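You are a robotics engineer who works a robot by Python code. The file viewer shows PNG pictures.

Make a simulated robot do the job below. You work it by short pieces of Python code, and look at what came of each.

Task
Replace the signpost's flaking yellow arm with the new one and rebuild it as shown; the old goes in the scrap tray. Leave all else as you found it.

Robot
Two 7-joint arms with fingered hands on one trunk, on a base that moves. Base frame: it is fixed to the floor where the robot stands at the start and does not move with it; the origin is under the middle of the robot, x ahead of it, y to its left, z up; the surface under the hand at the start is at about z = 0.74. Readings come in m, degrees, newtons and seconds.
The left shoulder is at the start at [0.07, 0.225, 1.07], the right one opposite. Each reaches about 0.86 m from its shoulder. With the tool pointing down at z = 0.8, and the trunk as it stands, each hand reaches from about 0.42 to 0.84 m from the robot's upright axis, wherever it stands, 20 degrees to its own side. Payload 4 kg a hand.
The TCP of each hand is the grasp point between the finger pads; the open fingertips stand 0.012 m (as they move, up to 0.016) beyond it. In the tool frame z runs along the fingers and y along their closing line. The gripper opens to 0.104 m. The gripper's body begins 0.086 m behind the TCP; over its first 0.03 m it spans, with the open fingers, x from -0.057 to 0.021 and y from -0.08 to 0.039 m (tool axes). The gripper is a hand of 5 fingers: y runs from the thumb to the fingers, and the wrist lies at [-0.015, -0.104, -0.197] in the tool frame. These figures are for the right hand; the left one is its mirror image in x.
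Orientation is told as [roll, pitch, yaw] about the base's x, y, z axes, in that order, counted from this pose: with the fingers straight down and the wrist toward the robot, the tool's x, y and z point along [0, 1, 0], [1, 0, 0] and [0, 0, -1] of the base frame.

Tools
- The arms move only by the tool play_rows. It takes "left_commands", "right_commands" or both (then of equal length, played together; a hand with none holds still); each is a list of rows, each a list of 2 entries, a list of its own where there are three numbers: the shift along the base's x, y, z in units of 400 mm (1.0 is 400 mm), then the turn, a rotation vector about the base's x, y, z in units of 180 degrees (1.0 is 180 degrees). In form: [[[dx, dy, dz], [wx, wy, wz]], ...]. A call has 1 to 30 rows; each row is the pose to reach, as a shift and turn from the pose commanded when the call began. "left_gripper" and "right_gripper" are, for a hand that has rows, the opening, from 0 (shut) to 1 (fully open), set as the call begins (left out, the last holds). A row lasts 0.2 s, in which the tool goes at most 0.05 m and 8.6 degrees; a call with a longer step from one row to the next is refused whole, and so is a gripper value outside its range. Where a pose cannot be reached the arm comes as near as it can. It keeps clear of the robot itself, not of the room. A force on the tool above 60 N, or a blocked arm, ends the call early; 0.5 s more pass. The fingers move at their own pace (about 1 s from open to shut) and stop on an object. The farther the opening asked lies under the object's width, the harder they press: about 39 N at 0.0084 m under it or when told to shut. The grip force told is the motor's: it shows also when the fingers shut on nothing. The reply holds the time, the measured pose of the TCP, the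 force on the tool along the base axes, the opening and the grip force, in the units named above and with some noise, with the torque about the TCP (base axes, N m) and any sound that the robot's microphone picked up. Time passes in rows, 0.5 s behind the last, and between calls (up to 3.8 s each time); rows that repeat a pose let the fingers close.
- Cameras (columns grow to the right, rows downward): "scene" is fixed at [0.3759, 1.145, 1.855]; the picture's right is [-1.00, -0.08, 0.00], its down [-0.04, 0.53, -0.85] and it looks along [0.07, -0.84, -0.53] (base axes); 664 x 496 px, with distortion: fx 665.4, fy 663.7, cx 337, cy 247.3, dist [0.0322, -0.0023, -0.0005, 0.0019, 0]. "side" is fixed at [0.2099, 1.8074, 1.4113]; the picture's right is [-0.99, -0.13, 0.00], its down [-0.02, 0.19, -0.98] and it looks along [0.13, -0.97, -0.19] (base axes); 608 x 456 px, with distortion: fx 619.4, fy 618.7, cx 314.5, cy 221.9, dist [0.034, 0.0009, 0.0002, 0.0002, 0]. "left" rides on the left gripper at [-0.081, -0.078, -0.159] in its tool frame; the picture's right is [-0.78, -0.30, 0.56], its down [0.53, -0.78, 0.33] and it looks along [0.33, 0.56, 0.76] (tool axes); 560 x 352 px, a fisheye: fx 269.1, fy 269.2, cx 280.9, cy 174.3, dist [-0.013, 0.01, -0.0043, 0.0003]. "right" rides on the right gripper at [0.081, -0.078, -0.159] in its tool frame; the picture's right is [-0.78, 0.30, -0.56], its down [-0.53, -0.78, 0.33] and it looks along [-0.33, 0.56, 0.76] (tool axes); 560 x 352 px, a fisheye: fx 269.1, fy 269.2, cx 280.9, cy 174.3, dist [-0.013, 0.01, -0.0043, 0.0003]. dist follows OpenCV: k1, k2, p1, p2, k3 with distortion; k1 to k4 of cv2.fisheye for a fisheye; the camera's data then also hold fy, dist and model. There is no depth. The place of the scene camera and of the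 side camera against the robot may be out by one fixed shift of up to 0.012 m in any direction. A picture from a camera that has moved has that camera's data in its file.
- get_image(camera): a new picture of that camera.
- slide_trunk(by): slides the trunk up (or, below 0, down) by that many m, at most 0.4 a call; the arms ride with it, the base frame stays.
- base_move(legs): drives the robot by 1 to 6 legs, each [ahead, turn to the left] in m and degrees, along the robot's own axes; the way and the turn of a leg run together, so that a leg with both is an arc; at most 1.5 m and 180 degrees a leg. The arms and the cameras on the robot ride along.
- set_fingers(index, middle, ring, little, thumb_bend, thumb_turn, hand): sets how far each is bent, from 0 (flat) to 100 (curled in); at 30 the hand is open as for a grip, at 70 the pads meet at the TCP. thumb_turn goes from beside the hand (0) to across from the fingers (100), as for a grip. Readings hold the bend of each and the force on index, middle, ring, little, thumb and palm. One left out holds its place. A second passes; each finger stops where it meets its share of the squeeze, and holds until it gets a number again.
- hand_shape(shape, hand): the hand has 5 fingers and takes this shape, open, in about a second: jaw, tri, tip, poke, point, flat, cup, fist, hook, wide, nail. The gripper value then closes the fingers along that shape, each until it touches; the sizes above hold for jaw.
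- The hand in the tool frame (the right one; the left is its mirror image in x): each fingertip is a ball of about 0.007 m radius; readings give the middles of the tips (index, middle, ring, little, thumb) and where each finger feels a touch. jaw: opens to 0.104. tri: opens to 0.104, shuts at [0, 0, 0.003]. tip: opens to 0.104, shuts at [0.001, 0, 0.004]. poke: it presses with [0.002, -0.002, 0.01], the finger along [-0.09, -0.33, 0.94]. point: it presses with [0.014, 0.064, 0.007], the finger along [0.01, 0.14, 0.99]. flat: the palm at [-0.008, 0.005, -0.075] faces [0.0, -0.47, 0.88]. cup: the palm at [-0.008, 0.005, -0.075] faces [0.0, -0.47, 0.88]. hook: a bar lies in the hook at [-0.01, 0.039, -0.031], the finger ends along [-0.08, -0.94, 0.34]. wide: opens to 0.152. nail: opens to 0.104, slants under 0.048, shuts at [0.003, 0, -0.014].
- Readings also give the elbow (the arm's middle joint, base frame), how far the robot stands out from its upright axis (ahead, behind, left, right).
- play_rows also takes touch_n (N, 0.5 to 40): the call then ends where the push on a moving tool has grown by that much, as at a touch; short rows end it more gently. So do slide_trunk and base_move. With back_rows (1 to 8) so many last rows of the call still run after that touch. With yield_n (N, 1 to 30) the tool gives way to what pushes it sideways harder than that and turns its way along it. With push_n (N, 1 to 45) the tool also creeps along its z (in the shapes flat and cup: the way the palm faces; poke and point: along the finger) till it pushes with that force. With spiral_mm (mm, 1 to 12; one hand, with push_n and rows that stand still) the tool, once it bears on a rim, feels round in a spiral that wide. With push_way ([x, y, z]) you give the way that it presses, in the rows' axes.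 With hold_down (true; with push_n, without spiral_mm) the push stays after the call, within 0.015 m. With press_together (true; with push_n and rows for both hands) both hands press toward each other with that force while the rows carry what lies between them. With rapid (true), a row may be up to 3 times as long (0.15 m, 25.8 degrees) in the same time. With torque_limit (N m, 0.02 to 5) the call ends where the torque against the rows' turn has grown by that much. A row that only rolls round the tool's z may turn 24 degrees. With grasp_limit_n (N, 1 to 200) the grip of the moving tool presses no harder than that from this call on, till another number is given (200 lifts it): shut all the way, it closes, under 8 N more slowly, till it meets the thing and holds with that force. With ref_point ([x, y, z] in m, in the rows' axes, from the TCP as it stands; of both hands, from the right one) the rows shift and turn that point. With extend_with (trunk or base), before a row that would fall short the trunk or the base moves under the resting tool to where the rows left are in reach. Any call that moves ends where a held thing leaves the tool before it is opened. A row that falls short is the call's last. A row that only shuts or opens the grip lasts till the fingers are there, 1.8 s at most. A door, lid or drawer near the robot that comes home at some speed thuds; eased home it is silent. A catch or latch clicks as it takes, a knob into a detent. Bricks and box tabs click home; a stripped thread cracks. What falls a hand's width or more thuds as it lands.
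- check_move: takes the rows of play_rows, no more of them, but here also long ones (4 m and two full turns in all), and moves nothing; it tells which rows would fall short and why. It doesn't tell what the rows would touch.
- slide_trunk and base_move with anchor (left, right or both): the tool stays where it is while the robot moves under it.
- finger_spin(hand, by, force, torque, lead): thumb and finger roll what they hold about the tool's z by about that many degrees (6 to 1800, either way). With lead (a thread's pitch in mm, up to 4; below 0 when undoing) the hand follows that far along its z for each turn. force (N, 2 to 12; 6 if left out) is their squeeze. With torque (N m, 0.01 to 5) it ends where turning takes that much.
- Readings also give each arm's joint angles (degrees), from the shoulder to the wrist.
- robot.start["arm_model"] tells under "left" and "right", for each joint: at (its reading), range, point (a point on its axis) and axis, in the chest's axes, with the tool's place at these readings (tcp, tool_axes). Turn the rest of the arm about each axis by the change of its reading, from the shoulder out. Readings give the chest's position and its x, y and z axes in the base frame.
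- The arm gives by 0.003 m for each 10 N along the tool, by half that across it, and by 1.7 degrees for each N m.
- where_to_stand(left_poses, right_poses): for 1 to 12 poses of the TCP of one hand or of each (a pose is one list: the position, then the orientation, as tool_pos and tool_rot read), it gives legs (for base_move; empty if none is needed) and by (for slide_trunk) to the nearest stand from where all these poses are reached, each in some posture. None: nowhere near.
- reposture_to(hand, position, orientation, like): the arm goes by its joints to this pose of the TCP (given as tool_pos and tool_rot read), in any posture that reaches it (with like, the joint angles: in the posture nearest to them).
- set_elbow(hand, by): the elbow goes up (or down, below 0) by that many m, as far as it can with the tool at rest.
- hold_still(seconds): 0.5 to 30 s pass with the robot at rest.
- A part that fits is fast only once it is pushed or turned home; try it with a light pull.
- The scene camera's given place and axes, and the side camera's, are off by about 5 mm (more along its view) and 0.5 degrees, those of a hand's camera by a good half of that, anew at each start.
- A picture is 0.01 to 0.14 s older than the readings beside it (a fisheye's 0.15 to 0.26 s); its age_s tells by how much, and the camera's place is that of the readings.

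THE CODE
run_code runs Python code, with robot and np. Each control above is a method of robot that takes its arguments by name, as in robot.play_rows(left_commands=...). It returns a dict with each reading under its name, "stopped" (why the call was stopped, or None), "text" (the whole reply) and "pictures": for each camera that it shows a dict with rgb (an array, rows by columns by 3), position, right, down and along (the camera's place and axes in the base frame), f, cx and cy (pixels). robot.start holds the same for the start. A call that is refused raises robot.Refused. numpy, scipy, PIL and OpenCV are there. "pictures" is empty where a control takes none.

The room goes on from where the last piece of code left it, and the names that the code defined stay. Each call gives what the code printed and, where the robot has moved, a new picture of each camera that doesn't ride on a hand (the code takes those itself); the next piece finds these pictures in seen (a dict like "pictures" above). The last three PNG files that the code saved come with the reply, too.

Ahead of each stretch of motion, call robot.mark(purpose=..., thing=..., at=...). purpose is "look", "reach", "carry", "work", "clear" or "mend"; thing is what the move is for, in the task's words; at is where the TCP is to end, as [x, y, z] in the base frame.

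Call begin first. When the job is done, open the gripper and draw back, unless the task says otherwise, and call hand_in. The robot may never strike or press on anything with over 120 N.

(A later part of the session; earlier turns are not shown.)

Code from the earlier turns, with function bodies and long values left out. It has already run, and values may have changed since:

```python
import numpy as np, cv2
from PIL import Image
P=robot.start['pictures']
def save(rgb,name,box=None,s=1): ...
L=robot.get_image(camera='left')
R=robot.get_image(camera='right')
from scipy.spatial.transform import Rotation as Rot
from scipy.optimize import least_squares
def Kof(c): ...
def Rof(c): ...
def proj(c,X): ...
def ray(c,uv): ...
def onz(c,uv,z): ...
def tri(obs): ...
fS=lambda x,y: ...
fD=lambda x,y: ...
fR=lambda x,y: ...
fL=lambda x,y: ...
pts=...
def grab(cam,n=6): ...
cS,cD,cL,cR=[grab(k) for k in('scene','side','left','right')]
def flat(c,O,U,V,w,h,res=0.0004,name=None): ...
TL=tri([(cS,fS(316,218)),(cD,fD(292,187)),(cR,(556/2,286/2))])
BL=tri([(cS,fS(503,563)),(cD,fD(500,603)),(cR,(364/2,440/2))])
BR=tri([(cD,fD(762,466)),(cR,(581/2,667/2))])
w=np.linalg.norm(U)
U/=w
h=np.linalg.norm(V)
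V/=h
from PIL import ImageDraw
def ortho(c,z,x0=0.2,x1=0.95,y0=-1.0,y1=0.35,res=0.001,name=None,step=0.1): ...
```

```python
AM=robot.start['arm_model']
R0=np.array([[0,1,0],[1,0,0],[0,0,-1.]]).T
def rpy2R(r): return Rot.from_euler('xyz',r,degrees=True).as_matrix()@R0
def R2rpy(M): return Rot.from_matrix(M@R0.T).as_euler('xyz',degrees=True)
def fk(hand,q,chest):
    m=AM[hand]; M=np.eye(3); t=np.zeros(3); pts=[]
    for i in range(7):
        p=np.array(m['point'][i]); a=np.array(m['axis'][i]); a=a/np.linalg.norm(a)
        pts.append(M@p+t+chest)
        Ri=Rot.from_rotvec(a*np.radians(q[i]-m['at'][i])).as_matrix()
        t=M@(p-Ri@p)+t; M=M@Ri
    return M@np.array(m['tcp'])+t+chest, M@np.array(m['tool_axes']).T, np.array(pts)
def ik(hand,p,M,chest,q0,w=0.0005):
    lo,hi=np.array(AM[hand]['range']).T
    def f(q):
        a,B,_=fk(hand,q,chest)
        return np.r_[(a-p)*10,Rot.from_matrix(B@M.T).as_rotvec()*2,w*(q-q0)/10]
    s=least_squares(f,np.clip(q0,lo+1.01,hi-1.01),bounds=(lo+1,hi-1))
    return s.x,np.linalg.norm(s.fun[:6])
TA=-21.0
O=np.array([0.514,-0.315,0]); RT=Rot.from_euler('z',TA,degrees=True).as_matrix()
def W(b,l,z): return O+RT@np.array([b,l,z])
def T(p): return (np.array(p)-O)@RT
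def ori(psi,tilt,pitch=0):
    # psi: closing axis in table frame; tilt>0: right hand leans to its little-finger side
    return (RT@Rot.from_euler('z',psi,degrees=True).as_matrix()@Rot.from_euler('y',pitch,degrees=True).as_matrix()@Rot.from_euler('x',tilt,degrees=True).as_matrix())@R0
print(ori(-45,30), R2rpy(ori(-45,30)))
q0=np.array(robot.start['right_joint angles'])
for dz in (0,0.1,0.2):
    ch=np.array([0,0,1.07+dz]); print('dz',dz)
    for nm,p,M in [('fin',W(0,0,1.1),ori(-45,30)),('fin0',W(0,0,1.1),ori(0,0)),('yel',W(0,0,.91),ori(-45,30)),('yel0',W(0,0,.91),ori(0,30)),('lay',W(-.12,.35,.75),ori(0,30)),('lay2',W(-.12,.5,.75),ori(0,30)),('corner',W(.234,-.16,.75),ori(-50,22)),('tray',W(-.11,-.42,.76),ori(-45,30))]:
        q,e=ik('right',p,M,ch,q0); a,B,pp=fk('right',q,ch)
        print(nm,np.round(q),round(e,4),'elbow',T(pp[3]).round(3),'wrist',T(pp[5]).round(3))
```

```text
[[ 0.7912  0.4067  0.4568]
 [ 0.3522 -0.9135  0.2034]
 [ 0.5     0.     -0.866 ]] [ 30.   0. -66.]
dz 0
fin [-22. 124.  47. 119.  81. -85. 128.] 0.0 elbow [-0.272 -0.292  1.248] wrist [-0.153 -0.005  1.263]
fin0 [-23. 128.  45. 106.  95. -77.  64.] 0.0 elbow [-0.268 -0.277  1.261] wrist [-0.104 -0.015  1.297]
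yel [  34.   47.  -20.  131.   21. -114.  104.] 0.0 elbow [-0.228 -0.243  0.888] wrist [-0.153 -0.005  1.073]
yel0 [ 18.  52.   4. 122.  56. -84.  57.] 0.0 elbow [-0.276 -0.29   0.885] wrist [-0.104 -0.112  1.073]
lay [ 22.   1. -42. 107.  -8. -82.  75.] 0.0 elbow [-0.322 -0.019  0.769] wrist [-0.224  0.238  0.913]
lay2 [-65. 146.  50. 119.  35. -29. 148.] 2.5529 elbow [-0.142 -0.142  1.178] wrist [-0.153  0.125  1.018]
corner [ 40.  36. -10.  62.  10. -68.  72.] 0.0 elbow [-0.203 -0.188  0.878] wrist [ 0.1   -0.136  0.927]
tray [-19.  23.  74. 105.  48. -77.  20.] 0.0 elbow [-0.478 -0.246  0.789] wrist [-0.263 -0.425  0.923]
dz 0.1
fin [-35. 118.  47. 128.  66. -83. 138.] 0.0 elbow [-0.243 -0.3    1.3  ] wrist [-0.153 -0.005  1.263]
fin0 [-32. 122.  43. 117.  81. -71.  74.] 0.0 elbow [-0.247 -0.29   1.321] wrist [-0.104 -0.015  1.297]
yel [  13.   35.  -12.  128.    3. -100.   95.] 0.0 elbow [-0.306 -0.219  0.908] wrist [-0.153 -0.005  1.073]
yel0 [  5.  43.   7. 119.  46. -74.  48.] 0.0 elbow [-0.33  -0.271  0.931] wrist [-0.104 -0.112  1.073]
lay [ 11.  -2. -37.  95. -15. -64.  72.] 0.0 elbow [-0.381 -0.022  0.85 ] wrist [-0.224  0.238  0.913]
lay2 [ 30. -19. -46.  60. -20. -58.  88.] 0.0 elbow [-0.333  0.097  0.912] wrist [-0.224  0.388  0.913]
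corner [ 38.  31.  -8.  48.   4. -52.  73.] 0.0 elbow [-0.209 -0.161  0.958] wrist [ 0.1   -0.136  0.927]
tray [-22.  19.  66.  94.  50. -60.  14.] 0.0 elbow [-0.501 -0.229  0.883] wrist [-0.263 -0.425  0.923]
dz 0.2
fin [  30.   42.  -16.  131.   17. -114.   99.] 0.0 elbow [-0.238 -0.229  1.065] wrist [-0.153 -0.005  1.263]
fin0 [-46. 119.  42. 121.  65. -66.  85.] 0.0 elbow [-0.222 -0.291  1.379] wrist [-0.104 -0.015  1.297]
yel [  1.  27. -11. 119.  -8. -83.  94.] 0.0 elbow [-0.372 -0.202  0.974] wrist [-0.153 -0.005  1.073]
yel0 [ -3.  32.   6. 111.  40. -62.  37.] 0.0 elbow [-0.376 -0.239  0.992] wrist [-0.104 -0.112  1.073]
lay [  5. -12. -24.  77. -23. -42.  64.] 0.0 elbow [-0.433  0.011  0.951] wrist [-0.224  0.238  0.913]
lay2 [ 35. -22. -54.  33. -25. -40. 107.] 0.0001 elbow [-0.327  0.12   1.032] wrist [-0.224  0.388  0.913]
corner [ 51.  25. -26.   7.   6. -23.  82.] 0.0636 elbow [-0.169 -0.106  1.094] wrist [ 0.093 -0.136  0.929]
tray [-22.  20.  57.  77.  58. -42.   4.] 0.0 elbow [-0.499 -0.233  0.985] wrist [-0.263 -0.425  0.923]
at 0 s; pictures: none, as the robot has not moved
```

```python
from scipy.spatial.transform import Slerp
import pickle, time
CMD={h:[np.array(robot.start[h+'_tool_pos']),rpy2R(robot.start[h+'_tool_rot'])] for h in('left','right')}
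last=robot.start
def show(r,h='right'):
    print('t',r['t'],'stop',r['stopped'],'| T',T(r[h+'_tool_pos']).round(4),'rot',r[h+'_tool_rot'],'F',r[h+'_force'],'tq',r[h+'_wrist_torque'],'open',r[h+'_opening'],'grip',r[h+'_finger_force'],'ff',r[h+'_finger forces'],'q',r[h+'_joint angles'],'elbow',T(r[h+'_elbow']).round(3))
    for k in r:
        if 'sound' in k or 'heard' in k: print(k,r[k])
def path(p0,M0,wps,v=0.04,w=7.0,acc=0.012,blend=0.0,vend=None):
    """wps: list of (p,M[,vmax]); corners blended; returns list of poses, one per row"""
    Ps=[np.array(p0)]+[np.array(x[0],float) for x in wps]; Ms=[M0]+[x[1] for x in wps]; Vs=[x[2] if len(x)>2 else v for x in wps]
    seg=[max(np.linalg.norm(Ps[i+1]-Ps[i]),np.degrees(Rot.from_matrix(Ms[i+1]@Ms[i].T).magnitude())/w*v,1e-6) for i in range(len(wps))]
    S=np.r_[0,np.cumsum(seg)]; n=max(int(S[-1]/0.0005),20); s=np.linspace(0,S[-1],n+1); ds=s[1]
    X=np.c_[[np.interp(s,S,[p[k] for p in Ps]) for k in range(3)]].T
    RV=np.array([Rot.from_matrix(m@M0.T).as_rotvec() for m in Ms]); Q=np.c_[[np.interp(s,S,RV[:,k]) for k in range(3)]].T
    vm=np.array(Vs)[np.clip(np.searchsorted(S,s,side='right')-1,0,len(wps)-1)].astype(float)
    if blend>0:
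        k=min(int(blend/ds),n)
        def sm(A):
            B=np.r_[2*A[0]-A[k:0:-1],A,2*A[-1]-A[-2:-k-2:-1]]; ker=np.ones(2*k+1)/(2*k+1)
            return np.c_[[np.convolve(B[:,j],ker,'valid') for j in range(3)]].T
        X=sm(X);Q=sm(Q)
    vm[0]=min(vm[0],acc/2);vm[-1]=min(vm[-1],vend or acc/3)
    for i in range(1,n+1): vm[i]=min(vm[i],np.sqrt(vm[i-1]**2+2*acc*ds))
    for i in range(n-1,-1,-1): vm[i]=min(vm[i],np.sqrt(vm[i+1]**2+2*acc*ds))
    t=np.r_[0,np.cumsum(ds*2/(vm[1:]+vm[:-1]))]; N=max(int(np.ceil(t[-1])),1); tt=np.arange(1,N+1)*t[-1]/N
    return [(np.array([np.interp(x,t,X[:,k]) for k in range(3)]),Rot.from_rotvec([np.interp(x,t,Q[:,k]) for k in range(3)]).as_matrix()@M0) for x in tt]
def torows(h,poses):
    p0,M0=CMD[h]
    return [[((p-p0)/0.4).tolist(),(Rot.from_matrix(M@M0.T).as_rotvec()/np.pi).tolist()] for p,M in poses]
def play(poses,h='right',grip=None,quiet=False,**kw):
    global last
    for i in range(0,len(poses),30):
        ch=poses[i:i+30]; a={h+'_commands':torows(h,ch)}
        if grip is not None and i==0: a[h+'_gripper']=float(grip)
        r=robot.play_rows(**a,**kw); last=r
        if r['stopped'] or any(k in kw for k in('push_n','yield_n')): CMD[h]=[np.array(r[h+'_tool_pos']),rpy2R(r[h+'_tool_rot'])]
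        else: CMD[h]=[ch[-1][0].copy(),ch[-1][1].copy()]
        if not quiet or r['stopped']: show(r,h)
        if r['stopped']: break
    return r
def go(wps,h='right',grip=None,v=0.04,w=7.0,acc=0.012,blend=0.0,**kw):
    return play(path(*CMD[h],wps,v=v,w=w,acc=acc,blend=blend),h,grip,**kw)
def check(wps,h='right',**kw):
    ps=path(*CMD[h],wps,**kw); ps=ps[::max(1,int(np.ceil(len(ps)/29)))]+[ps[-1]]
    print(robot.check_move(**{h+'_commands':torows(h,ps)})['text'])
VIEWS={'S0':cS,'D0':cD,'L0':cL,'R0':cR}
MG=ori(-45,30)
robot.mark(purpose='reach',thing='finial on the signpost',at=W(0,0,1.12).tolist())
r=robot.slide_trunk(by=0.15); print(r['text'])
for h in CMD: CMD[h][0]=CMD[h][0]+[0,0,0.15]
r=robot.hand_shape(shape='tip',hand='right'); print(r['text'])
VIEWS['L1']=grab('left');VIEWS['R1']=grab('right')
save(VIEWS['R1']['rgb'],'r.png',s=2)
check([(W(0,0,1.12),MG)])
```

```text
t: 2.4
left_tool_pos: [0.5405, -0.1049, 1.4039]
left_tool_rot: [0.1, -0.1, 0.0]
left_force: [0.1, 0.1, 0.3]
left_wrist_torque: [0.0, 0.0, 0.02]
left_opening: 0.1035
left_finger_force: 0.1
left_shape: jaw
left_bend: [30.0, 30.0, 30.0, 30.0, 30.0, 97.0]
left_finger forces: [0.1, 0.0, 0.1, 0.0, 0.0, 0.1]
left_fingertips: [[-0.0045, 0.0579, 0.0032], [0.011, 0.0595, 0.0042], [0.0285, 0.0604, -0.0008], [0.0424, 0.0568, -0.0195], [0.0011, -0.0591, 0.0013]]
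left_joint angles: [119.3, -18.3, -42.2, 40.9, 43.8, -113.8, 45.7]
left_elbow: [0.333, 0.1105, 1.3862]
right_tool_pos: [0.3329, -0.4828, 1.3581]
right_tool_rot: [-0.1, 0.0, 0.0]
right_force: [0.8, -0.1, 0.2]
right_wrist_torque: [0.0, -0.01, -0.02]
right_opening: 0.1038
right_finger_force: 0.1
right_shape: jaw
right_bend: [30.0, 30.0, 30.0, 30.0, 30.0, 97.0]
right_finger forces: [0.0, 0.1, 0.0, 0.1, 0.0, 0.1]
right_fingertips: [[0.0065, 0.0579, 0.0023], [-0.01, 0.0589, 0.0032], [-0.0281, 0.0589, 0.0003], [-0.0428, 0.0574, -0.0196], [-0.0001, -0.0589, 0.0015]]
right_joint angles: [14.1, 100.5, 44.6, 95.4, 102.4, -110.1, 13.6]
right_elbow: [0.065, -0.5456, 1.296]
trunk travel left (down, up): [-0.715, 0.225]
robot x, y, heading: [0.0044, -0.0006, -0.1]
stands out: [0.616, 0.27, 0.308, 0.61]
chest position: [0.001, 0.0001, 1.22]
chest axes: [[1.0, 0.0, -0.0005], [0.0, 1.0, 0.0006], [0.0005, -0.0006, 1.0]]
t: 3.3
left_tool_pos: [0.5383, -0.1037, 1.4038]
left_tool_rot: [0.0, -0.1, 0.0]
left_force: [-0.2, -0.8, 0.0]
left_wrist_torque: [-0.01, 0.02, 0.02]
left_opening: 0.1035
left_finger_force: 0.1
left_shape: jaw
left_bend: [30.0, 30.0, 30.0, 30.0, 30.0, 97.0]
left_finger forces: [0.1, 0.1, 0.0, 0.0, 0.0, 0.0]
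left_fingertips: [[-0.0045, 0.0579, 0.0032], [0.011, 0.0595, 0.0042], [0.0285, 0.0604, -0.0008], [0.0424, 0.0568, -0.0195], [0.0011, -0.0591, 0.0013]]
left_joint angles: [119.3, -18.3, -42.2, 41.0, 43.8, -113.8, 45.7]
left_elbow: [0.3294, 0.1093, 1.3838]
right_tool_pos: [0.3318, -0.4833, 1.3588]
right_tool_rot: [-0.1, 0.0, 0.0]
right_force: [-0.4, 0.7, -1.2]
right_wrist_torque: [-0.02, -0.02, 0.03]
right_opening: 0.0979
right_finger_force: 0.1
right_shape: tip
right_bend: [31.0, 90.0, 93.0, 93.0, 30.0, 97.0]
right_finger forces: [0.0, 0.0, 0.1, 0.0, 0.0, 0.0]
right_fingertips: [[0.0008, 0.0583, 0.0021], [-0.009, -0.0037, -0.0422], [-0.0257, -0.0068, -0.0521], [-0.0348, -0.009, -0.0566], [-0.0001, -0.0589, 0.0015]]
right_joint angles: [14.1, 100.6, 44.7, 95.4, 102.4, -110.0, 13.6]
right_elbow: [0.065, -0.5456, 1.296]
trunk travel left (down, up): [-0.715, 0.225]
robot x, y, heading: [0.0044, -0.0006, -0.1]
stands out: [0.615, 0.27, 0.308, 0.61]
chest position: [0.0005, 0.0005, 1.22]
chest axes: [[1.0, 0.0, 0.0], [0.0, 1.0, 0.0002], [0.0, -0.0002, 1.0]]
every row is in reach
right fingertips at the last pose, as now bent (base frame): [[0.539, -0.367, 1.119], [0.484, -0.324, 1.156], [0.467, -0.328, 1.155], [0.454, -0.333, 1.156], [0.491, -0.26, 1.119]]
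at 6 s; pictures: scene, side, r.png
```

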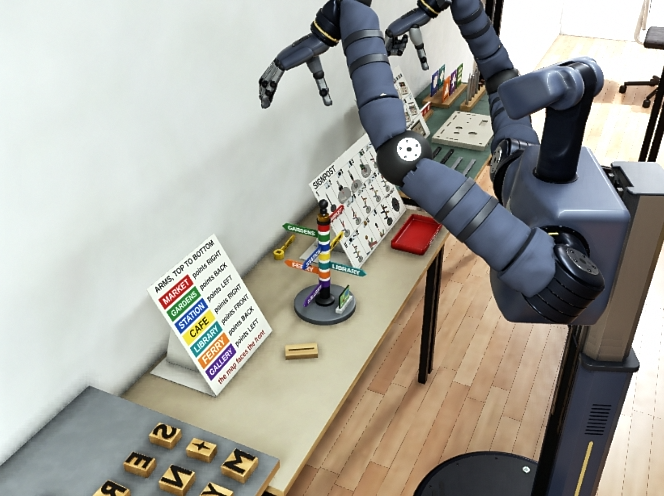

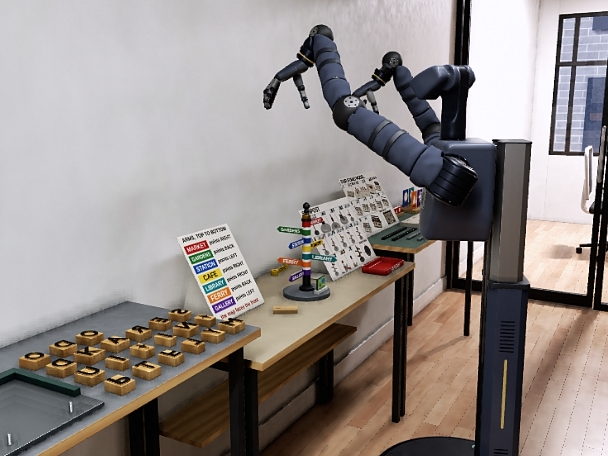

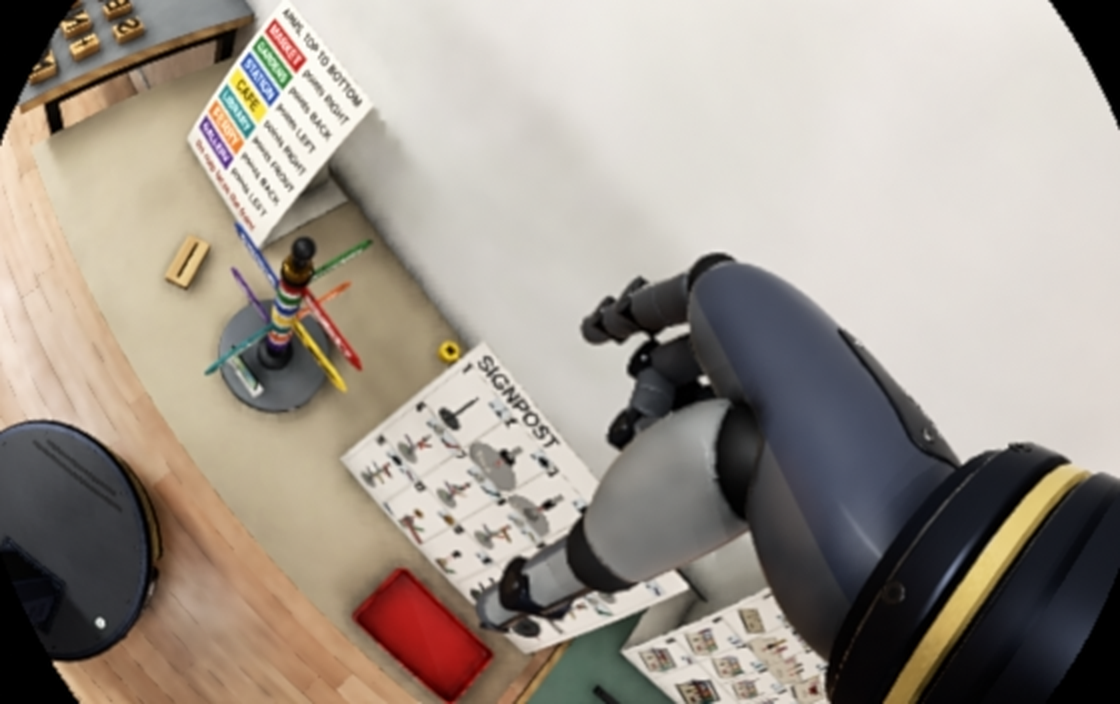

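```python
VIEWS['S1']=grab('scene');VIEWS['D1']=grab('side')
MG=ori(-45,25)
r=go([(W(0,0,1.115),MG)],grip=0.55)
VIEWS['R2']=grab('right',10);VIEWS['L2']=grab('left',4)
save(VIEWS['R2']['rgb'],'r.png',s=2.5);save(VIEWS['L2']['rgb'],'l.png',s=2)
print(r['right_fingertips'],r['right_bend'])
```

```text
t 13.3 stop None | T [0.0001 0.0003 1.1147] rot [25.2, 0.0, -65.9] F [0.8, 0.6, 0.1] tq [0.04, 0.03, 0.0] open 0.0561 grip 0.0 ff [0.0, 0.0, 0.0, 0.1, 0.0, 0.1] q [-31.1, 126.8, 33.8, 127.0, 68.3, -75.0, 142.0] elbow [-0.239 -0.27   1.386]
[[0.0, 0.0348, 0.0043], [-0.0094, -0.0044, -0.0472], [-0.0244, -0.0072, -0.0563], [-0.0359, -0.0079, -0.0624], [0.0, -0.0367, 0.0027]] [48.0, 93.0, 95.0, 96.0, 48.0, 100.0]
at 13 s; pictures: scene, side, r.png, l.png
```

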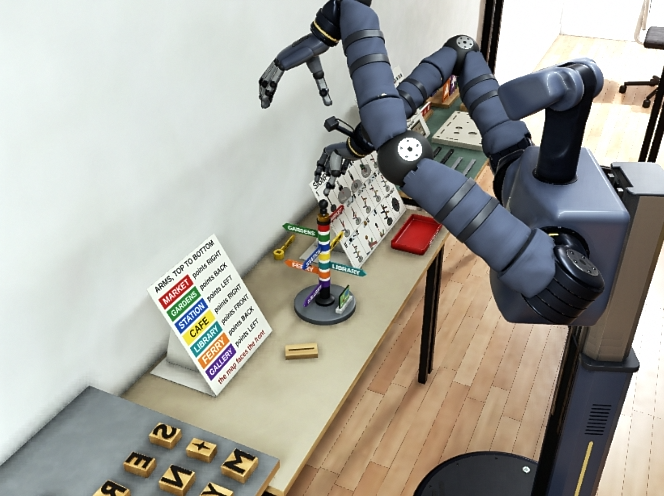

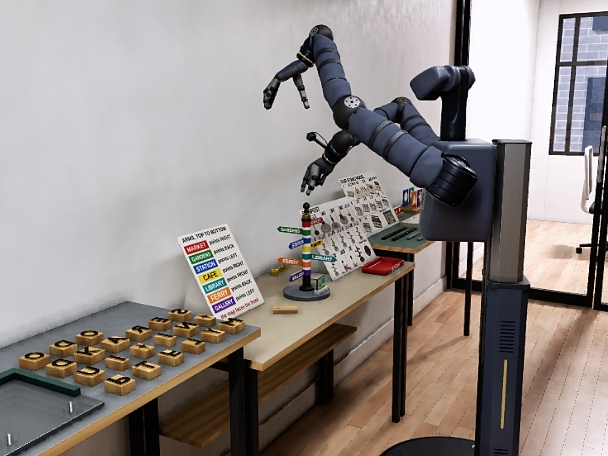

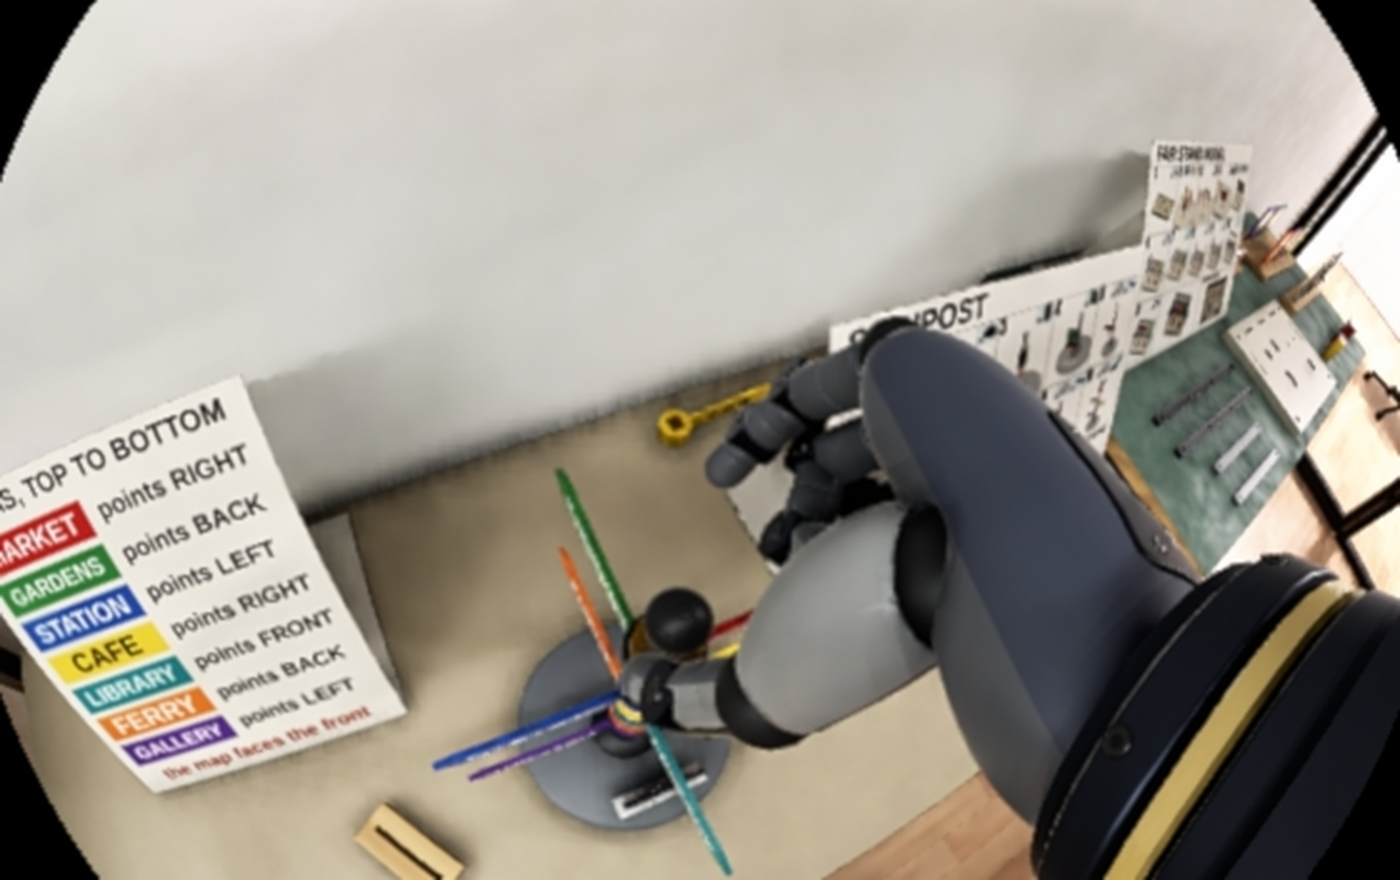

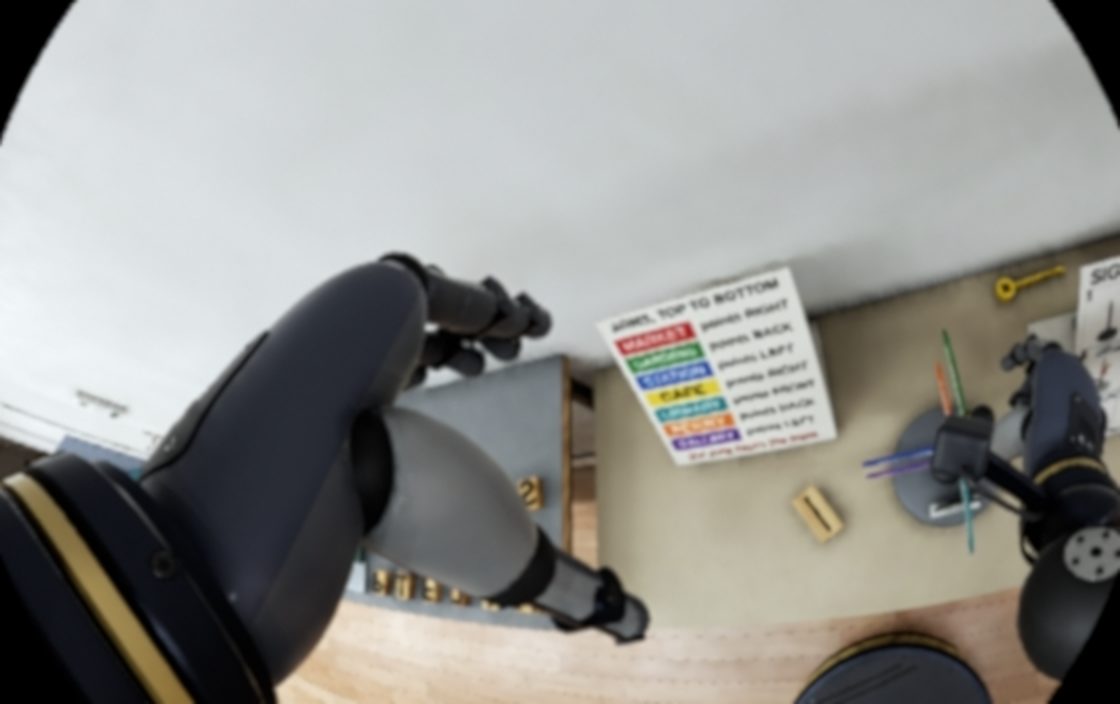

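```python
def zoom(c,box,s,name=None,pts=None,lines=None,gamma=1.0,tick=10):
    x0,y0,x1,y1=box
    xs=x0+(np.arange(int((x1-x0)*s))+.5)/s; ys=y0+(np.arange(int((y1-y0)*s))+.5)/s
    mx,my=np.meshgrid(xs.astype(np.float32),ys.astype(np.float32))
    im=cv2.remap(np.asarray(c['rgb'],np.float32),mx,my,cv2.INTER_LANCZOS4)
    im=(np.clip(im/255,0,1)**gamma*255).astype(np.uint8); I=Image.fromarray(im); d=ImageDraw.Draw(I)
    if lines is not None:
        for ln in lines:
            p=(proj(c,ln)-[x0,y0])*s; d.line([tuple(a) for a in p],fill=(0,255,255),width=1)
    if pts is not None:
        for a in (proj(c,pts)-[x0,y0])*s: d.line([(a[0]-4,a[1]),(a[0]+4,a[1])],fill=(255,0,255)); d.line([(a[0],a[1]-4),(a[0],a[1]+4)],fill=(255,0,255))
    if name: I.save(name)
    return I
def circ(c,r,n=48): a=np.linspace(0,2*np.pi,n+1); return np.array(c)+r*np.c_[np.cos(a),np.sin(a),0*a]
def sph(cam,c,r,n=48):
    v=np.array(c)-cam['position']; v/=np.linalg.norm(v); u=np.cross(v,[0.3,0.1,1]);u/=np.linalg.norm(u); w=np.cross(v,u); a=np.linspace(0,2*np.pi,n+1)
    return np.array(c)+r*(np.outer(np.cos(a),u)+np.outer(np.sin(a),w))
CAMT=np.array([0.081,-0.078,-0.159])
def tips(r,h='right'): return np.array(r[h+'_tool_pos'])+np.array(r[h+'_fingertips'])@rpy2R(r[h+'_tool_rot']).T
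c=VIEWS['R2']; tp=tips(last)
zoom(c,(165,150,335,352),6,'a.png',lines=[sph(c,t,0.007) for t in tp[[0,1,4]]],gamma=0.7)
zoom(VIEWS['D1'],(270,195,345,310),10,'b.png',gamma=0.7)
zoom(VIEWS['S1'],(265,190,375,330),8,'c.png',gamma=0.7);
print((c['position']-CMD['right'][0])@CMD['right'][1], Rof(c)@CMD['right'][1])
```

```text
[ 0.08   -0.0776 -0.1598] [[-0.7769  0.2977 -0.5547]
 [-0.5353 -0.776   0.3333]
 [-0.3313  0.556   0.7623]]
at 13 s; pictures: a.png, b.png, c.png
```

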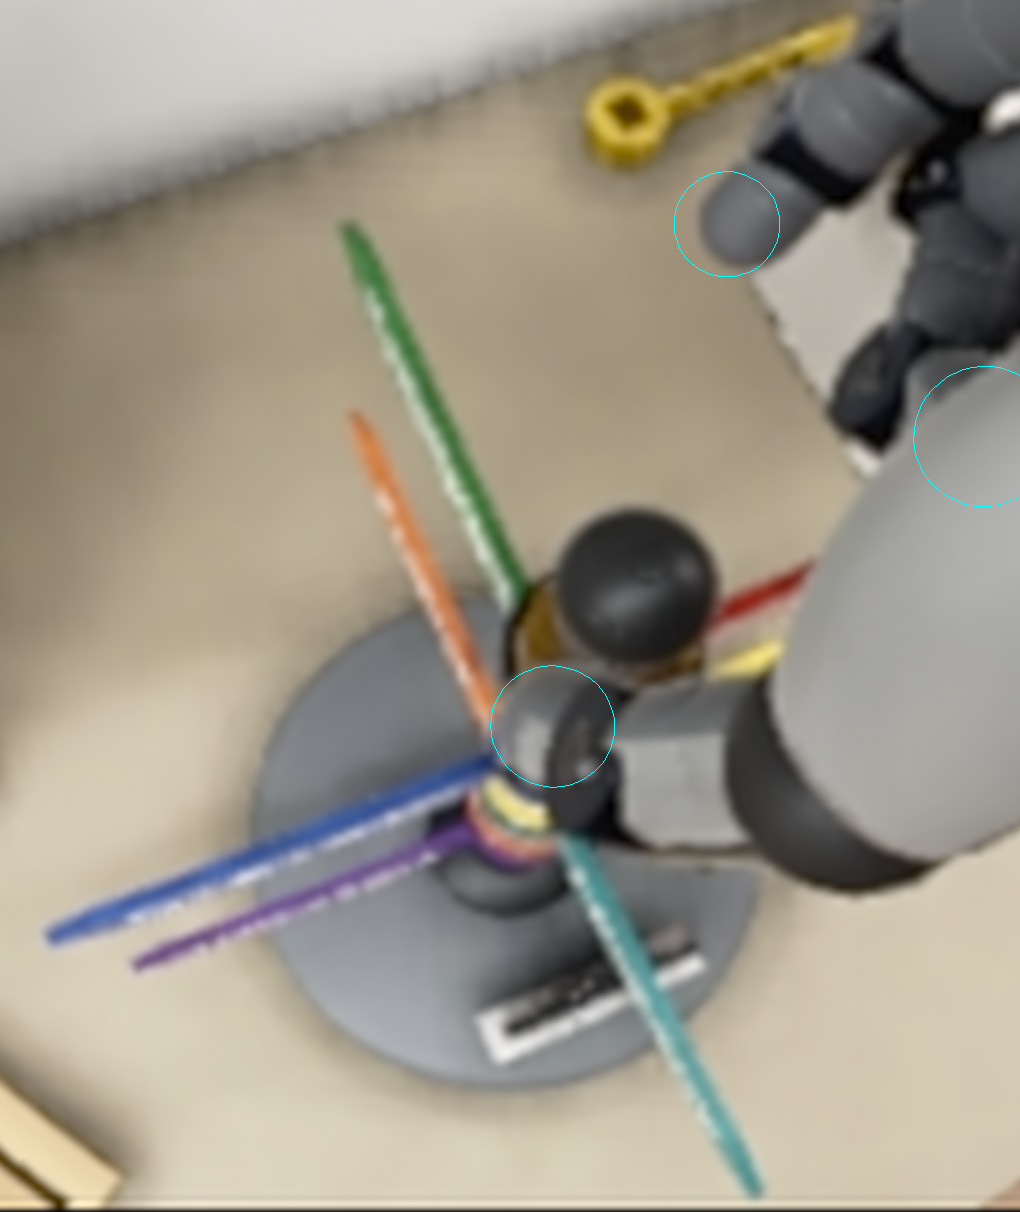

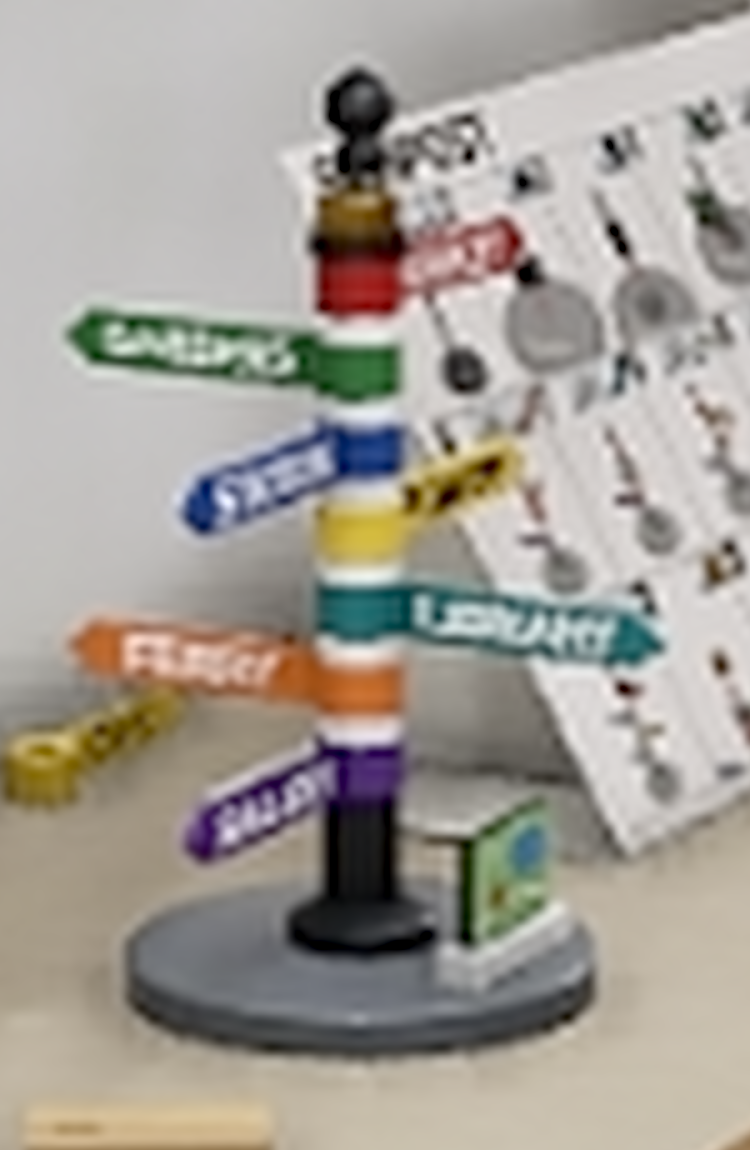

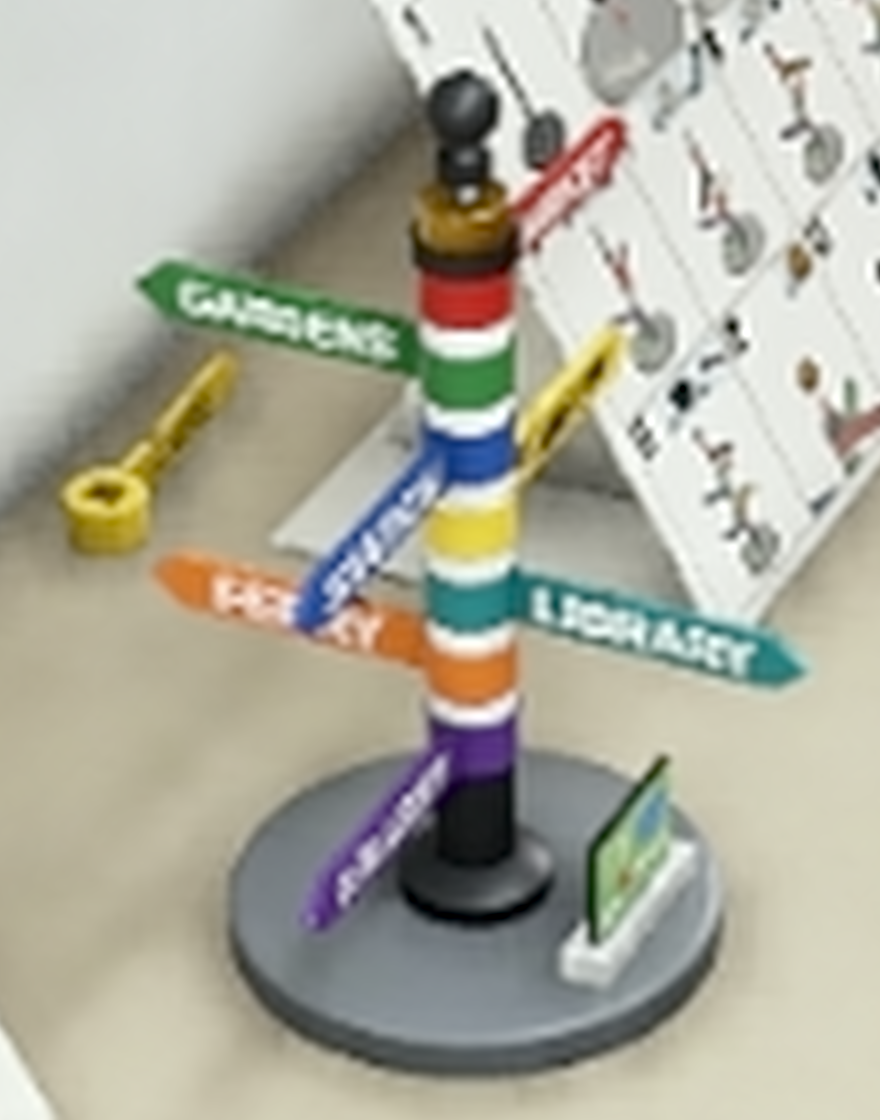

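```python
zoom(VIEWS['R0'],(75,55,260,200),6,'a.png',gamma=0.8)
zoom(VIEWS['R1'],(75,100,250,215),6,'b.png',gamma=0.8)
zoom(VIEWS['L0'],(380,90,560,290),6,'c.png',gamma=0.8);
```

```text
at 13 s; pictures: a.png, b.png, c.png
```

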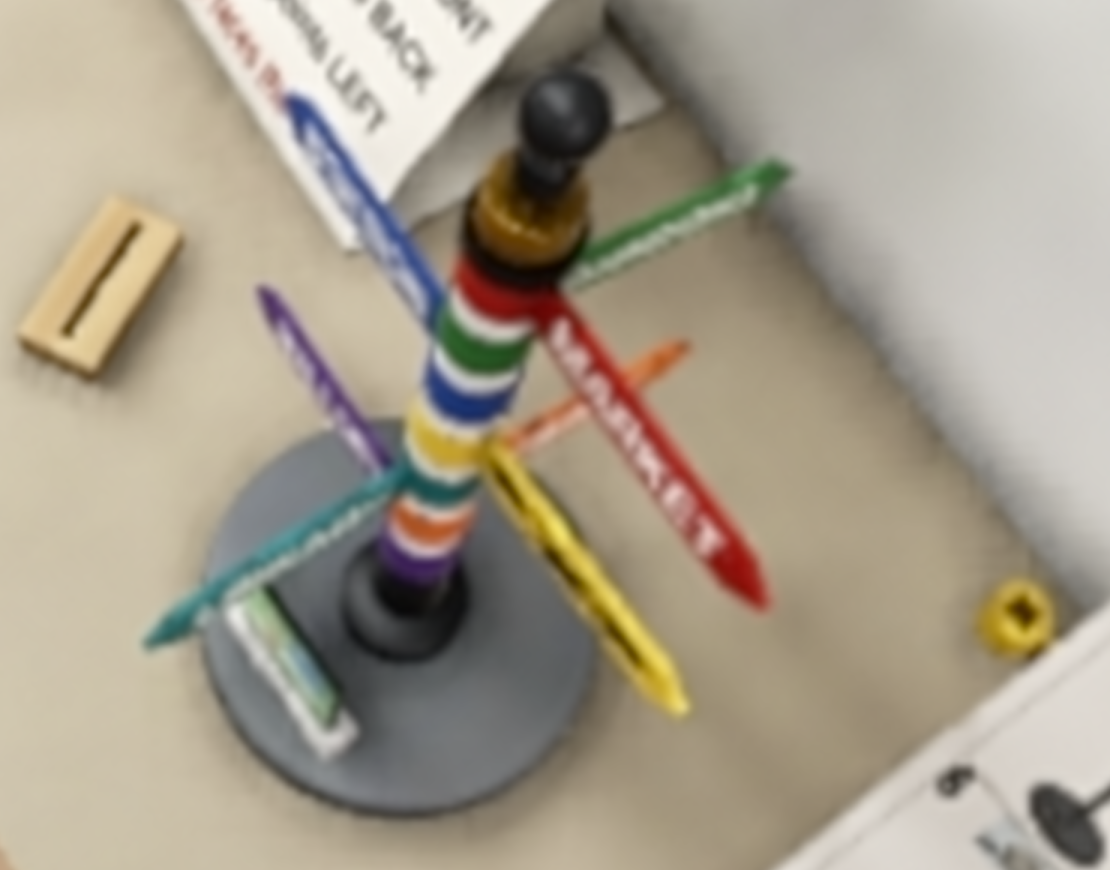

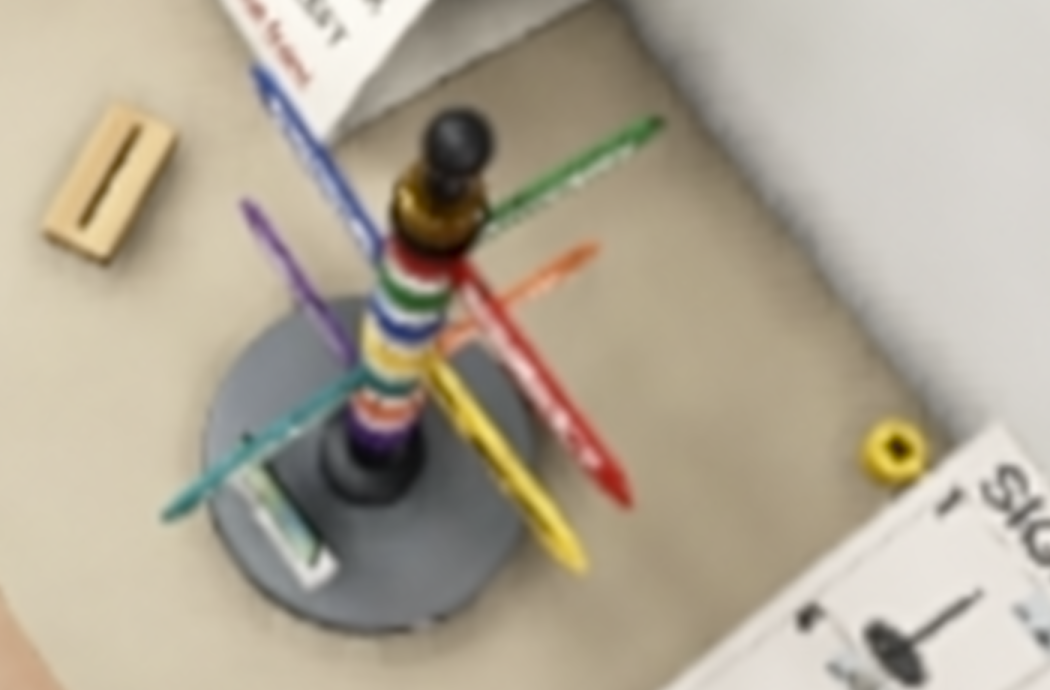

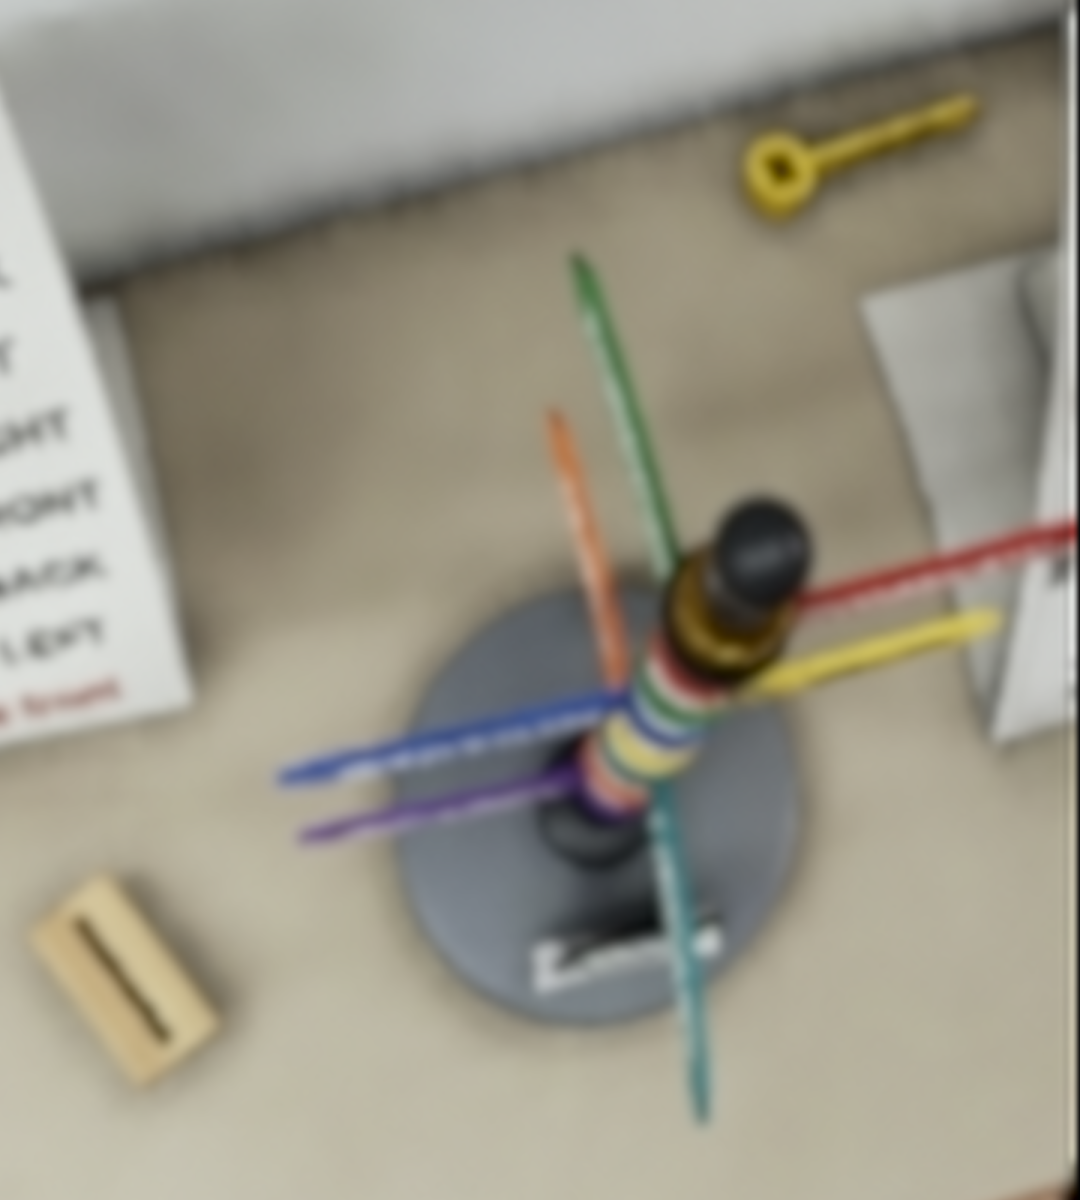

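```python
def Z(box,s): return lambda x,y:(box[0]+x/s,box[1]+y/s)
OBS=[]
def add(view,box,s,d,sig=0.5):
    f=Z(box,s)
    for k,p in d.items(): OBS.append((view,k,np.array(f(*p[:2])),p[2] if len(p)>2 else sig))
add('R0',(75,55),6,dict(ball=(565,115,.3),green=(793,170),teal=(143,646),blue=(284,97),orange=(692,346),purple=(259,287),yellow=(685,714),red=(767,607),nhub=(1019,612),slot1=(137,223),slot2=(66,334)))
add('R1',(75,100),6,dict(ball=(459,143,.3),green=(666,121),teal=(161,520),blue=(253,67),orange=(601,245),purple=(242,200),yellow=(585,572),red=(631,505),nhub=(896,447),slot1=(137,126),slot2=(83,227),shTL=(1000,422)))
add('L0',(380,90),6,dict(ball=(762,548,.3),green=(575,253),teal=(703,1124),blue=(275,780),orange=(553,405),purple=(298,839),yellow=(1001,621),nhub=(781,167),ntip=(980,103),slot1=(77,918),slot2=(169,1043),shBL=(994,745),cBR=(192,703)),0.6)
add('R2',(165,150),6,dict(ball=(637,587,.2),green=(347,222),teal=(760,1198),blue=(45,939),orange=(353,409),purple=(131,967),nhub=(627,112)))
add('R2',(-.5,-.5),2.5,dict(shTL=(830,324),cBR=(406,713),cTR=(240,376),slot1=(375,826)),0.7)
add('D1',(270,195),10,dict(ball=(359,103),green=(64,335),teal=(668,638),blue=(181,515,.8),orange=(66,645),purple=(184,842,.8),yellow=(526,462,.8),red=(523,240,.8),nhub=(42,748),shTL=(278,153),shBL=(628,857)))
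add('S1',(265,190),8,dict(ball=(463,105,.3),green=(135,284),teal=(808,670),blue=(298,622,.8),orange=(151,571),purple=(306,921,.8),yellow=(627,338,.8),red=(626,130,.8),nhub=(105,492),ntip=(236,368,.8)))
add('S1',(-.5,-.5),1,dict(cBR=(272.3,331),cTR=(213,234),shTL=(309,184.5)),0.8)
VK={'R':'right','L':'left','S':'scene','D':'side'}
def corr(c,d):
    c=dict(c); M=Rof(c); c['position']=np.array(c['position'])+M.T@d[:3]
    M2=Rot.from_rotvec(d[3:]).as_matrix()@M; c['right'],c['down'],c['along']=M2; return c
ARM={'purple':(0,90),'orange':(1,0),'teal':(2,180),'yellow':(3,-90),'blue':(4,90),'green':(5,0),'red':(6,-90)}
tipR2=tips(last)
def unpack(x):
    cal={k:x[6*i:6*i+6] for i,k in enumerate('RLSD')}
    x0,y0,yaw,z0,dz,ln,zb=x[24:31]; da=x[31:38]
    pt={'ball':np.array([x0,y0,zb])}
    for k,(i,a) in ARM.items():
        t=np.radians(yaw+a+da[i]); pt[k]=np.array([x0+ln*np.cos(t),y0+ln*np.sin(t),z0+i*dz])
    for j,k in enumerate(FREE): pt[k]=x[38+3*j:41+3*j]
    n=38+3*len(FREE); vv={v:x[n+6*j:n+6*j+6] for j,v in enumerate(VN)}
    return cal,pt,vv
def res(x):
    cal,pt,vv=unpack(x); out=[]
    cs={v:corr(VIEWS[v],cal[v[0]]+vv.get(v,0)) for v in set(o[0] for o in OBS)}
    for v,k,uv,s in OBS: out+=list((proj(cs[v],pt[k])[0]-uv)/s)
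    c=corr(VIEWS['R2'],cal['R']); f=Z((165,150),6)
    out+=list((proj(c,tipR2[0])[0]-f(742,222))/1.5)+list((proj(c,tipR2[4])[0]-f(550,726))/1.5)
    for k in 'RL': out+=list(cal[k][:3]/0.002)+list(cal[k][3:]/np.radians(.25))
    for k in 'SD': out+=list(cal[k][:3]/0.008)+list(cal[k][3:]/np.radians(.5))
    for v in vv.values(): out+=list(v[:3]/0.0005)+list(v[3:]/np.radians(.05))
    out+=list(x[31:38]/0.5)
    return np.array(out)
def bundle():
    global FREE,VN,CAL,PT,XB
    FREE=sorted(set(o[1] for o in OBS)-set(ARM)-{'ball'}); VN=sorted(set(o[0] for o in OBS if o[0][0] in 'RL'))
    x=np.r_[np.zeros(24),0.514,-0.315,-21,0.825,0.029,0.124,1.06,np.zeros(7),np.concatenate([tri([(VIEWS[o[0]],o[2]) for o in OBS if o[1]==k])[0] for k in FREE]),np.zeros(6*len(VN))]
    s=least_squares(res,x,x_scale='jac',loss='soft_l1',f_scale=1.5); XB=s.x
    CAL,PT,vv=unpack(s.x); cov=np.linalg.inv(s.jac.T@s.jac); sd=np.sqrt(np.diag(cov))
    print('rms',np.sqrt(np.mean(s.fun**2))); 
    for k,v in CAL.items(): print(k,v[:3]*1000,np.degrees(v[3:]))
    print(s.x[24:38],'\n',sd[24:31])
    for k,v in PT.items(): print(k,v,T(v))
    for i,o in enumerate(OBS):
        if np.abs(s.fun[2*i:2*i+2]).max()>2: print('big',o[0],o[1],s.fun[2*i:2*i+2]*o[3])
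bundle()
def C(v): return corr(VIEWS[v],CAL[v[0]])
```

```text
rms 0.48487499938255146
R [ 0.5095 -1.0827 -1.6951] [ 0.3299  0.1395 -0.027 ]
L [2.3902 0.28   2.8996] [-0.139  -0.1476 -0.1149]
S [ 6.5886  2.308  -1.8164] [-0.0146 -0.5078 -0.3745]
D [1.1853 1.2797 4.8622] [-0.1983 -0.1059 -0.1064]
[  0.509   -0.3143 -21.1563   0.829    0.0284   0.1216   1.0646   0.1542
  -0.0342   0.0468  -0.0745   0.0711  -0.0153  -0.1477] 
 [0.0009 0.0008 0.2499 0.0027 0.0002 0.0004 0.0021]
ball [ 0.509  -0.3143  1.0646] [-0.005  -0.0012  1.0646]
purple [ 0.5525 -0.2008  0.829 ] [-0.005   0.1204  0.829 ]
orange [ 0.6223 -0.3583  0.8574] [ 0.1166 -0.0016  0.8574]
teal [ 0.3955 -0.2705  0.8858] [-0.1265 -0.0009  0.8858]
yellow [ 0.4649 -0.4276  0.9142] [-0.0054 -0.1227  0.9142]
blue [ 0.5527 -0.2009  0.9426] [-0.0048  0.1204  0.9426]
green [ 0.6223 -0.3582  0.9709] [ 0.1166 -0.0015  0.9709]
red [ 0.4648 -0.4276  0.9993] [-0.0056 -0.1227  0.9993]
cBR [ 0.6366 -0.1919  0.7491] [0.0703 0.1589 0.7491]
cTR [ 0.7785 -0.2458  1.0054] [0.2222 0.1594 1.0054]
nhub [ 0.67   -0.5458  0.7663] [ 0.2283 -0.1596  0.7663]
ntip [ 0.6371 -0.6646  0.7532] [ 0.2402 -0.2822  0.7532]
shBL [ 0.4282 -0.4749  0.7491] [-0.0228 -0.18    0.7491]
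shTL [ 0.5705 -0.5301  1.0092] [ 0.1298 -0.1805  1.0092]
slot1 [ 0.5828 -0.1092  0.7571] [-0.0095  0.2167  0.7571]
slot2 [ 0.5199 -0.1217  0.7594] [-0.0637  0.1826  0.7594]
at 13 s; pictures: none, as the robot has not moved
```

```python
O=np.array([0.509,-0.3143,0]); TA=-21.15; RT=Rot.from_euler('z',TA,degrees=True).as_matrix()
def profile(c,z0,z1,ctr=None,hw=0.03,res=0.0002,front=0.0):
    ctr=O if ctr is None else ctr
    v=np.array(c['position'])-ctr; v[2]=0; v/=np.linalg.norm(v); u=np.cross([0,0,1],v)
    im=flat(c,np.r_[ctr[:2],z1]-u*hw+v*front,u,[0,0,-1],2*hw,z1-z0,res); im=((im/255.)**0.7*255).astype(np.uint8)
    I=Image.fromarray(im); d=ImageDraw.Draw(I)
    for z in np.arange(np.ceil(z0*100)/100,z1,0.01):
        y=(z1-z)/res; d.line([(0,y),(40,y)],fill=(255,0,0)); d.text((2,y),'%.2f'%z,fill=(255,0,0)); d.line([(I.width-20,y),(I.width,y)],fill=(255,0,0))
    for x in (-.02,-.01,0,.01,.02): d.line([((hw+x)/res,0),((hw+x)/res,20)],fill=(255,0,0))
    return I
def hcat(ims,name):
    I=Image.new('RGB',(sum(i.width for i in ims),max(i.height for i in ims))); x=0
    for i in ims: I.paste(i,(x,0)); x+=i.width
    I.save(name)
hcat([profile(C('D1'),0.89,1.09),profile(C('D1'),0.89,1.09,front=0.014),profile(C('S1'),0.89,1.09),profile(C('S1'),0.89,1.09,front=0.014),profile(C('R0'),0.89,1.09,front=0.014)],'a.png')
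```

```text
at 13 s; pictures: a.png
```

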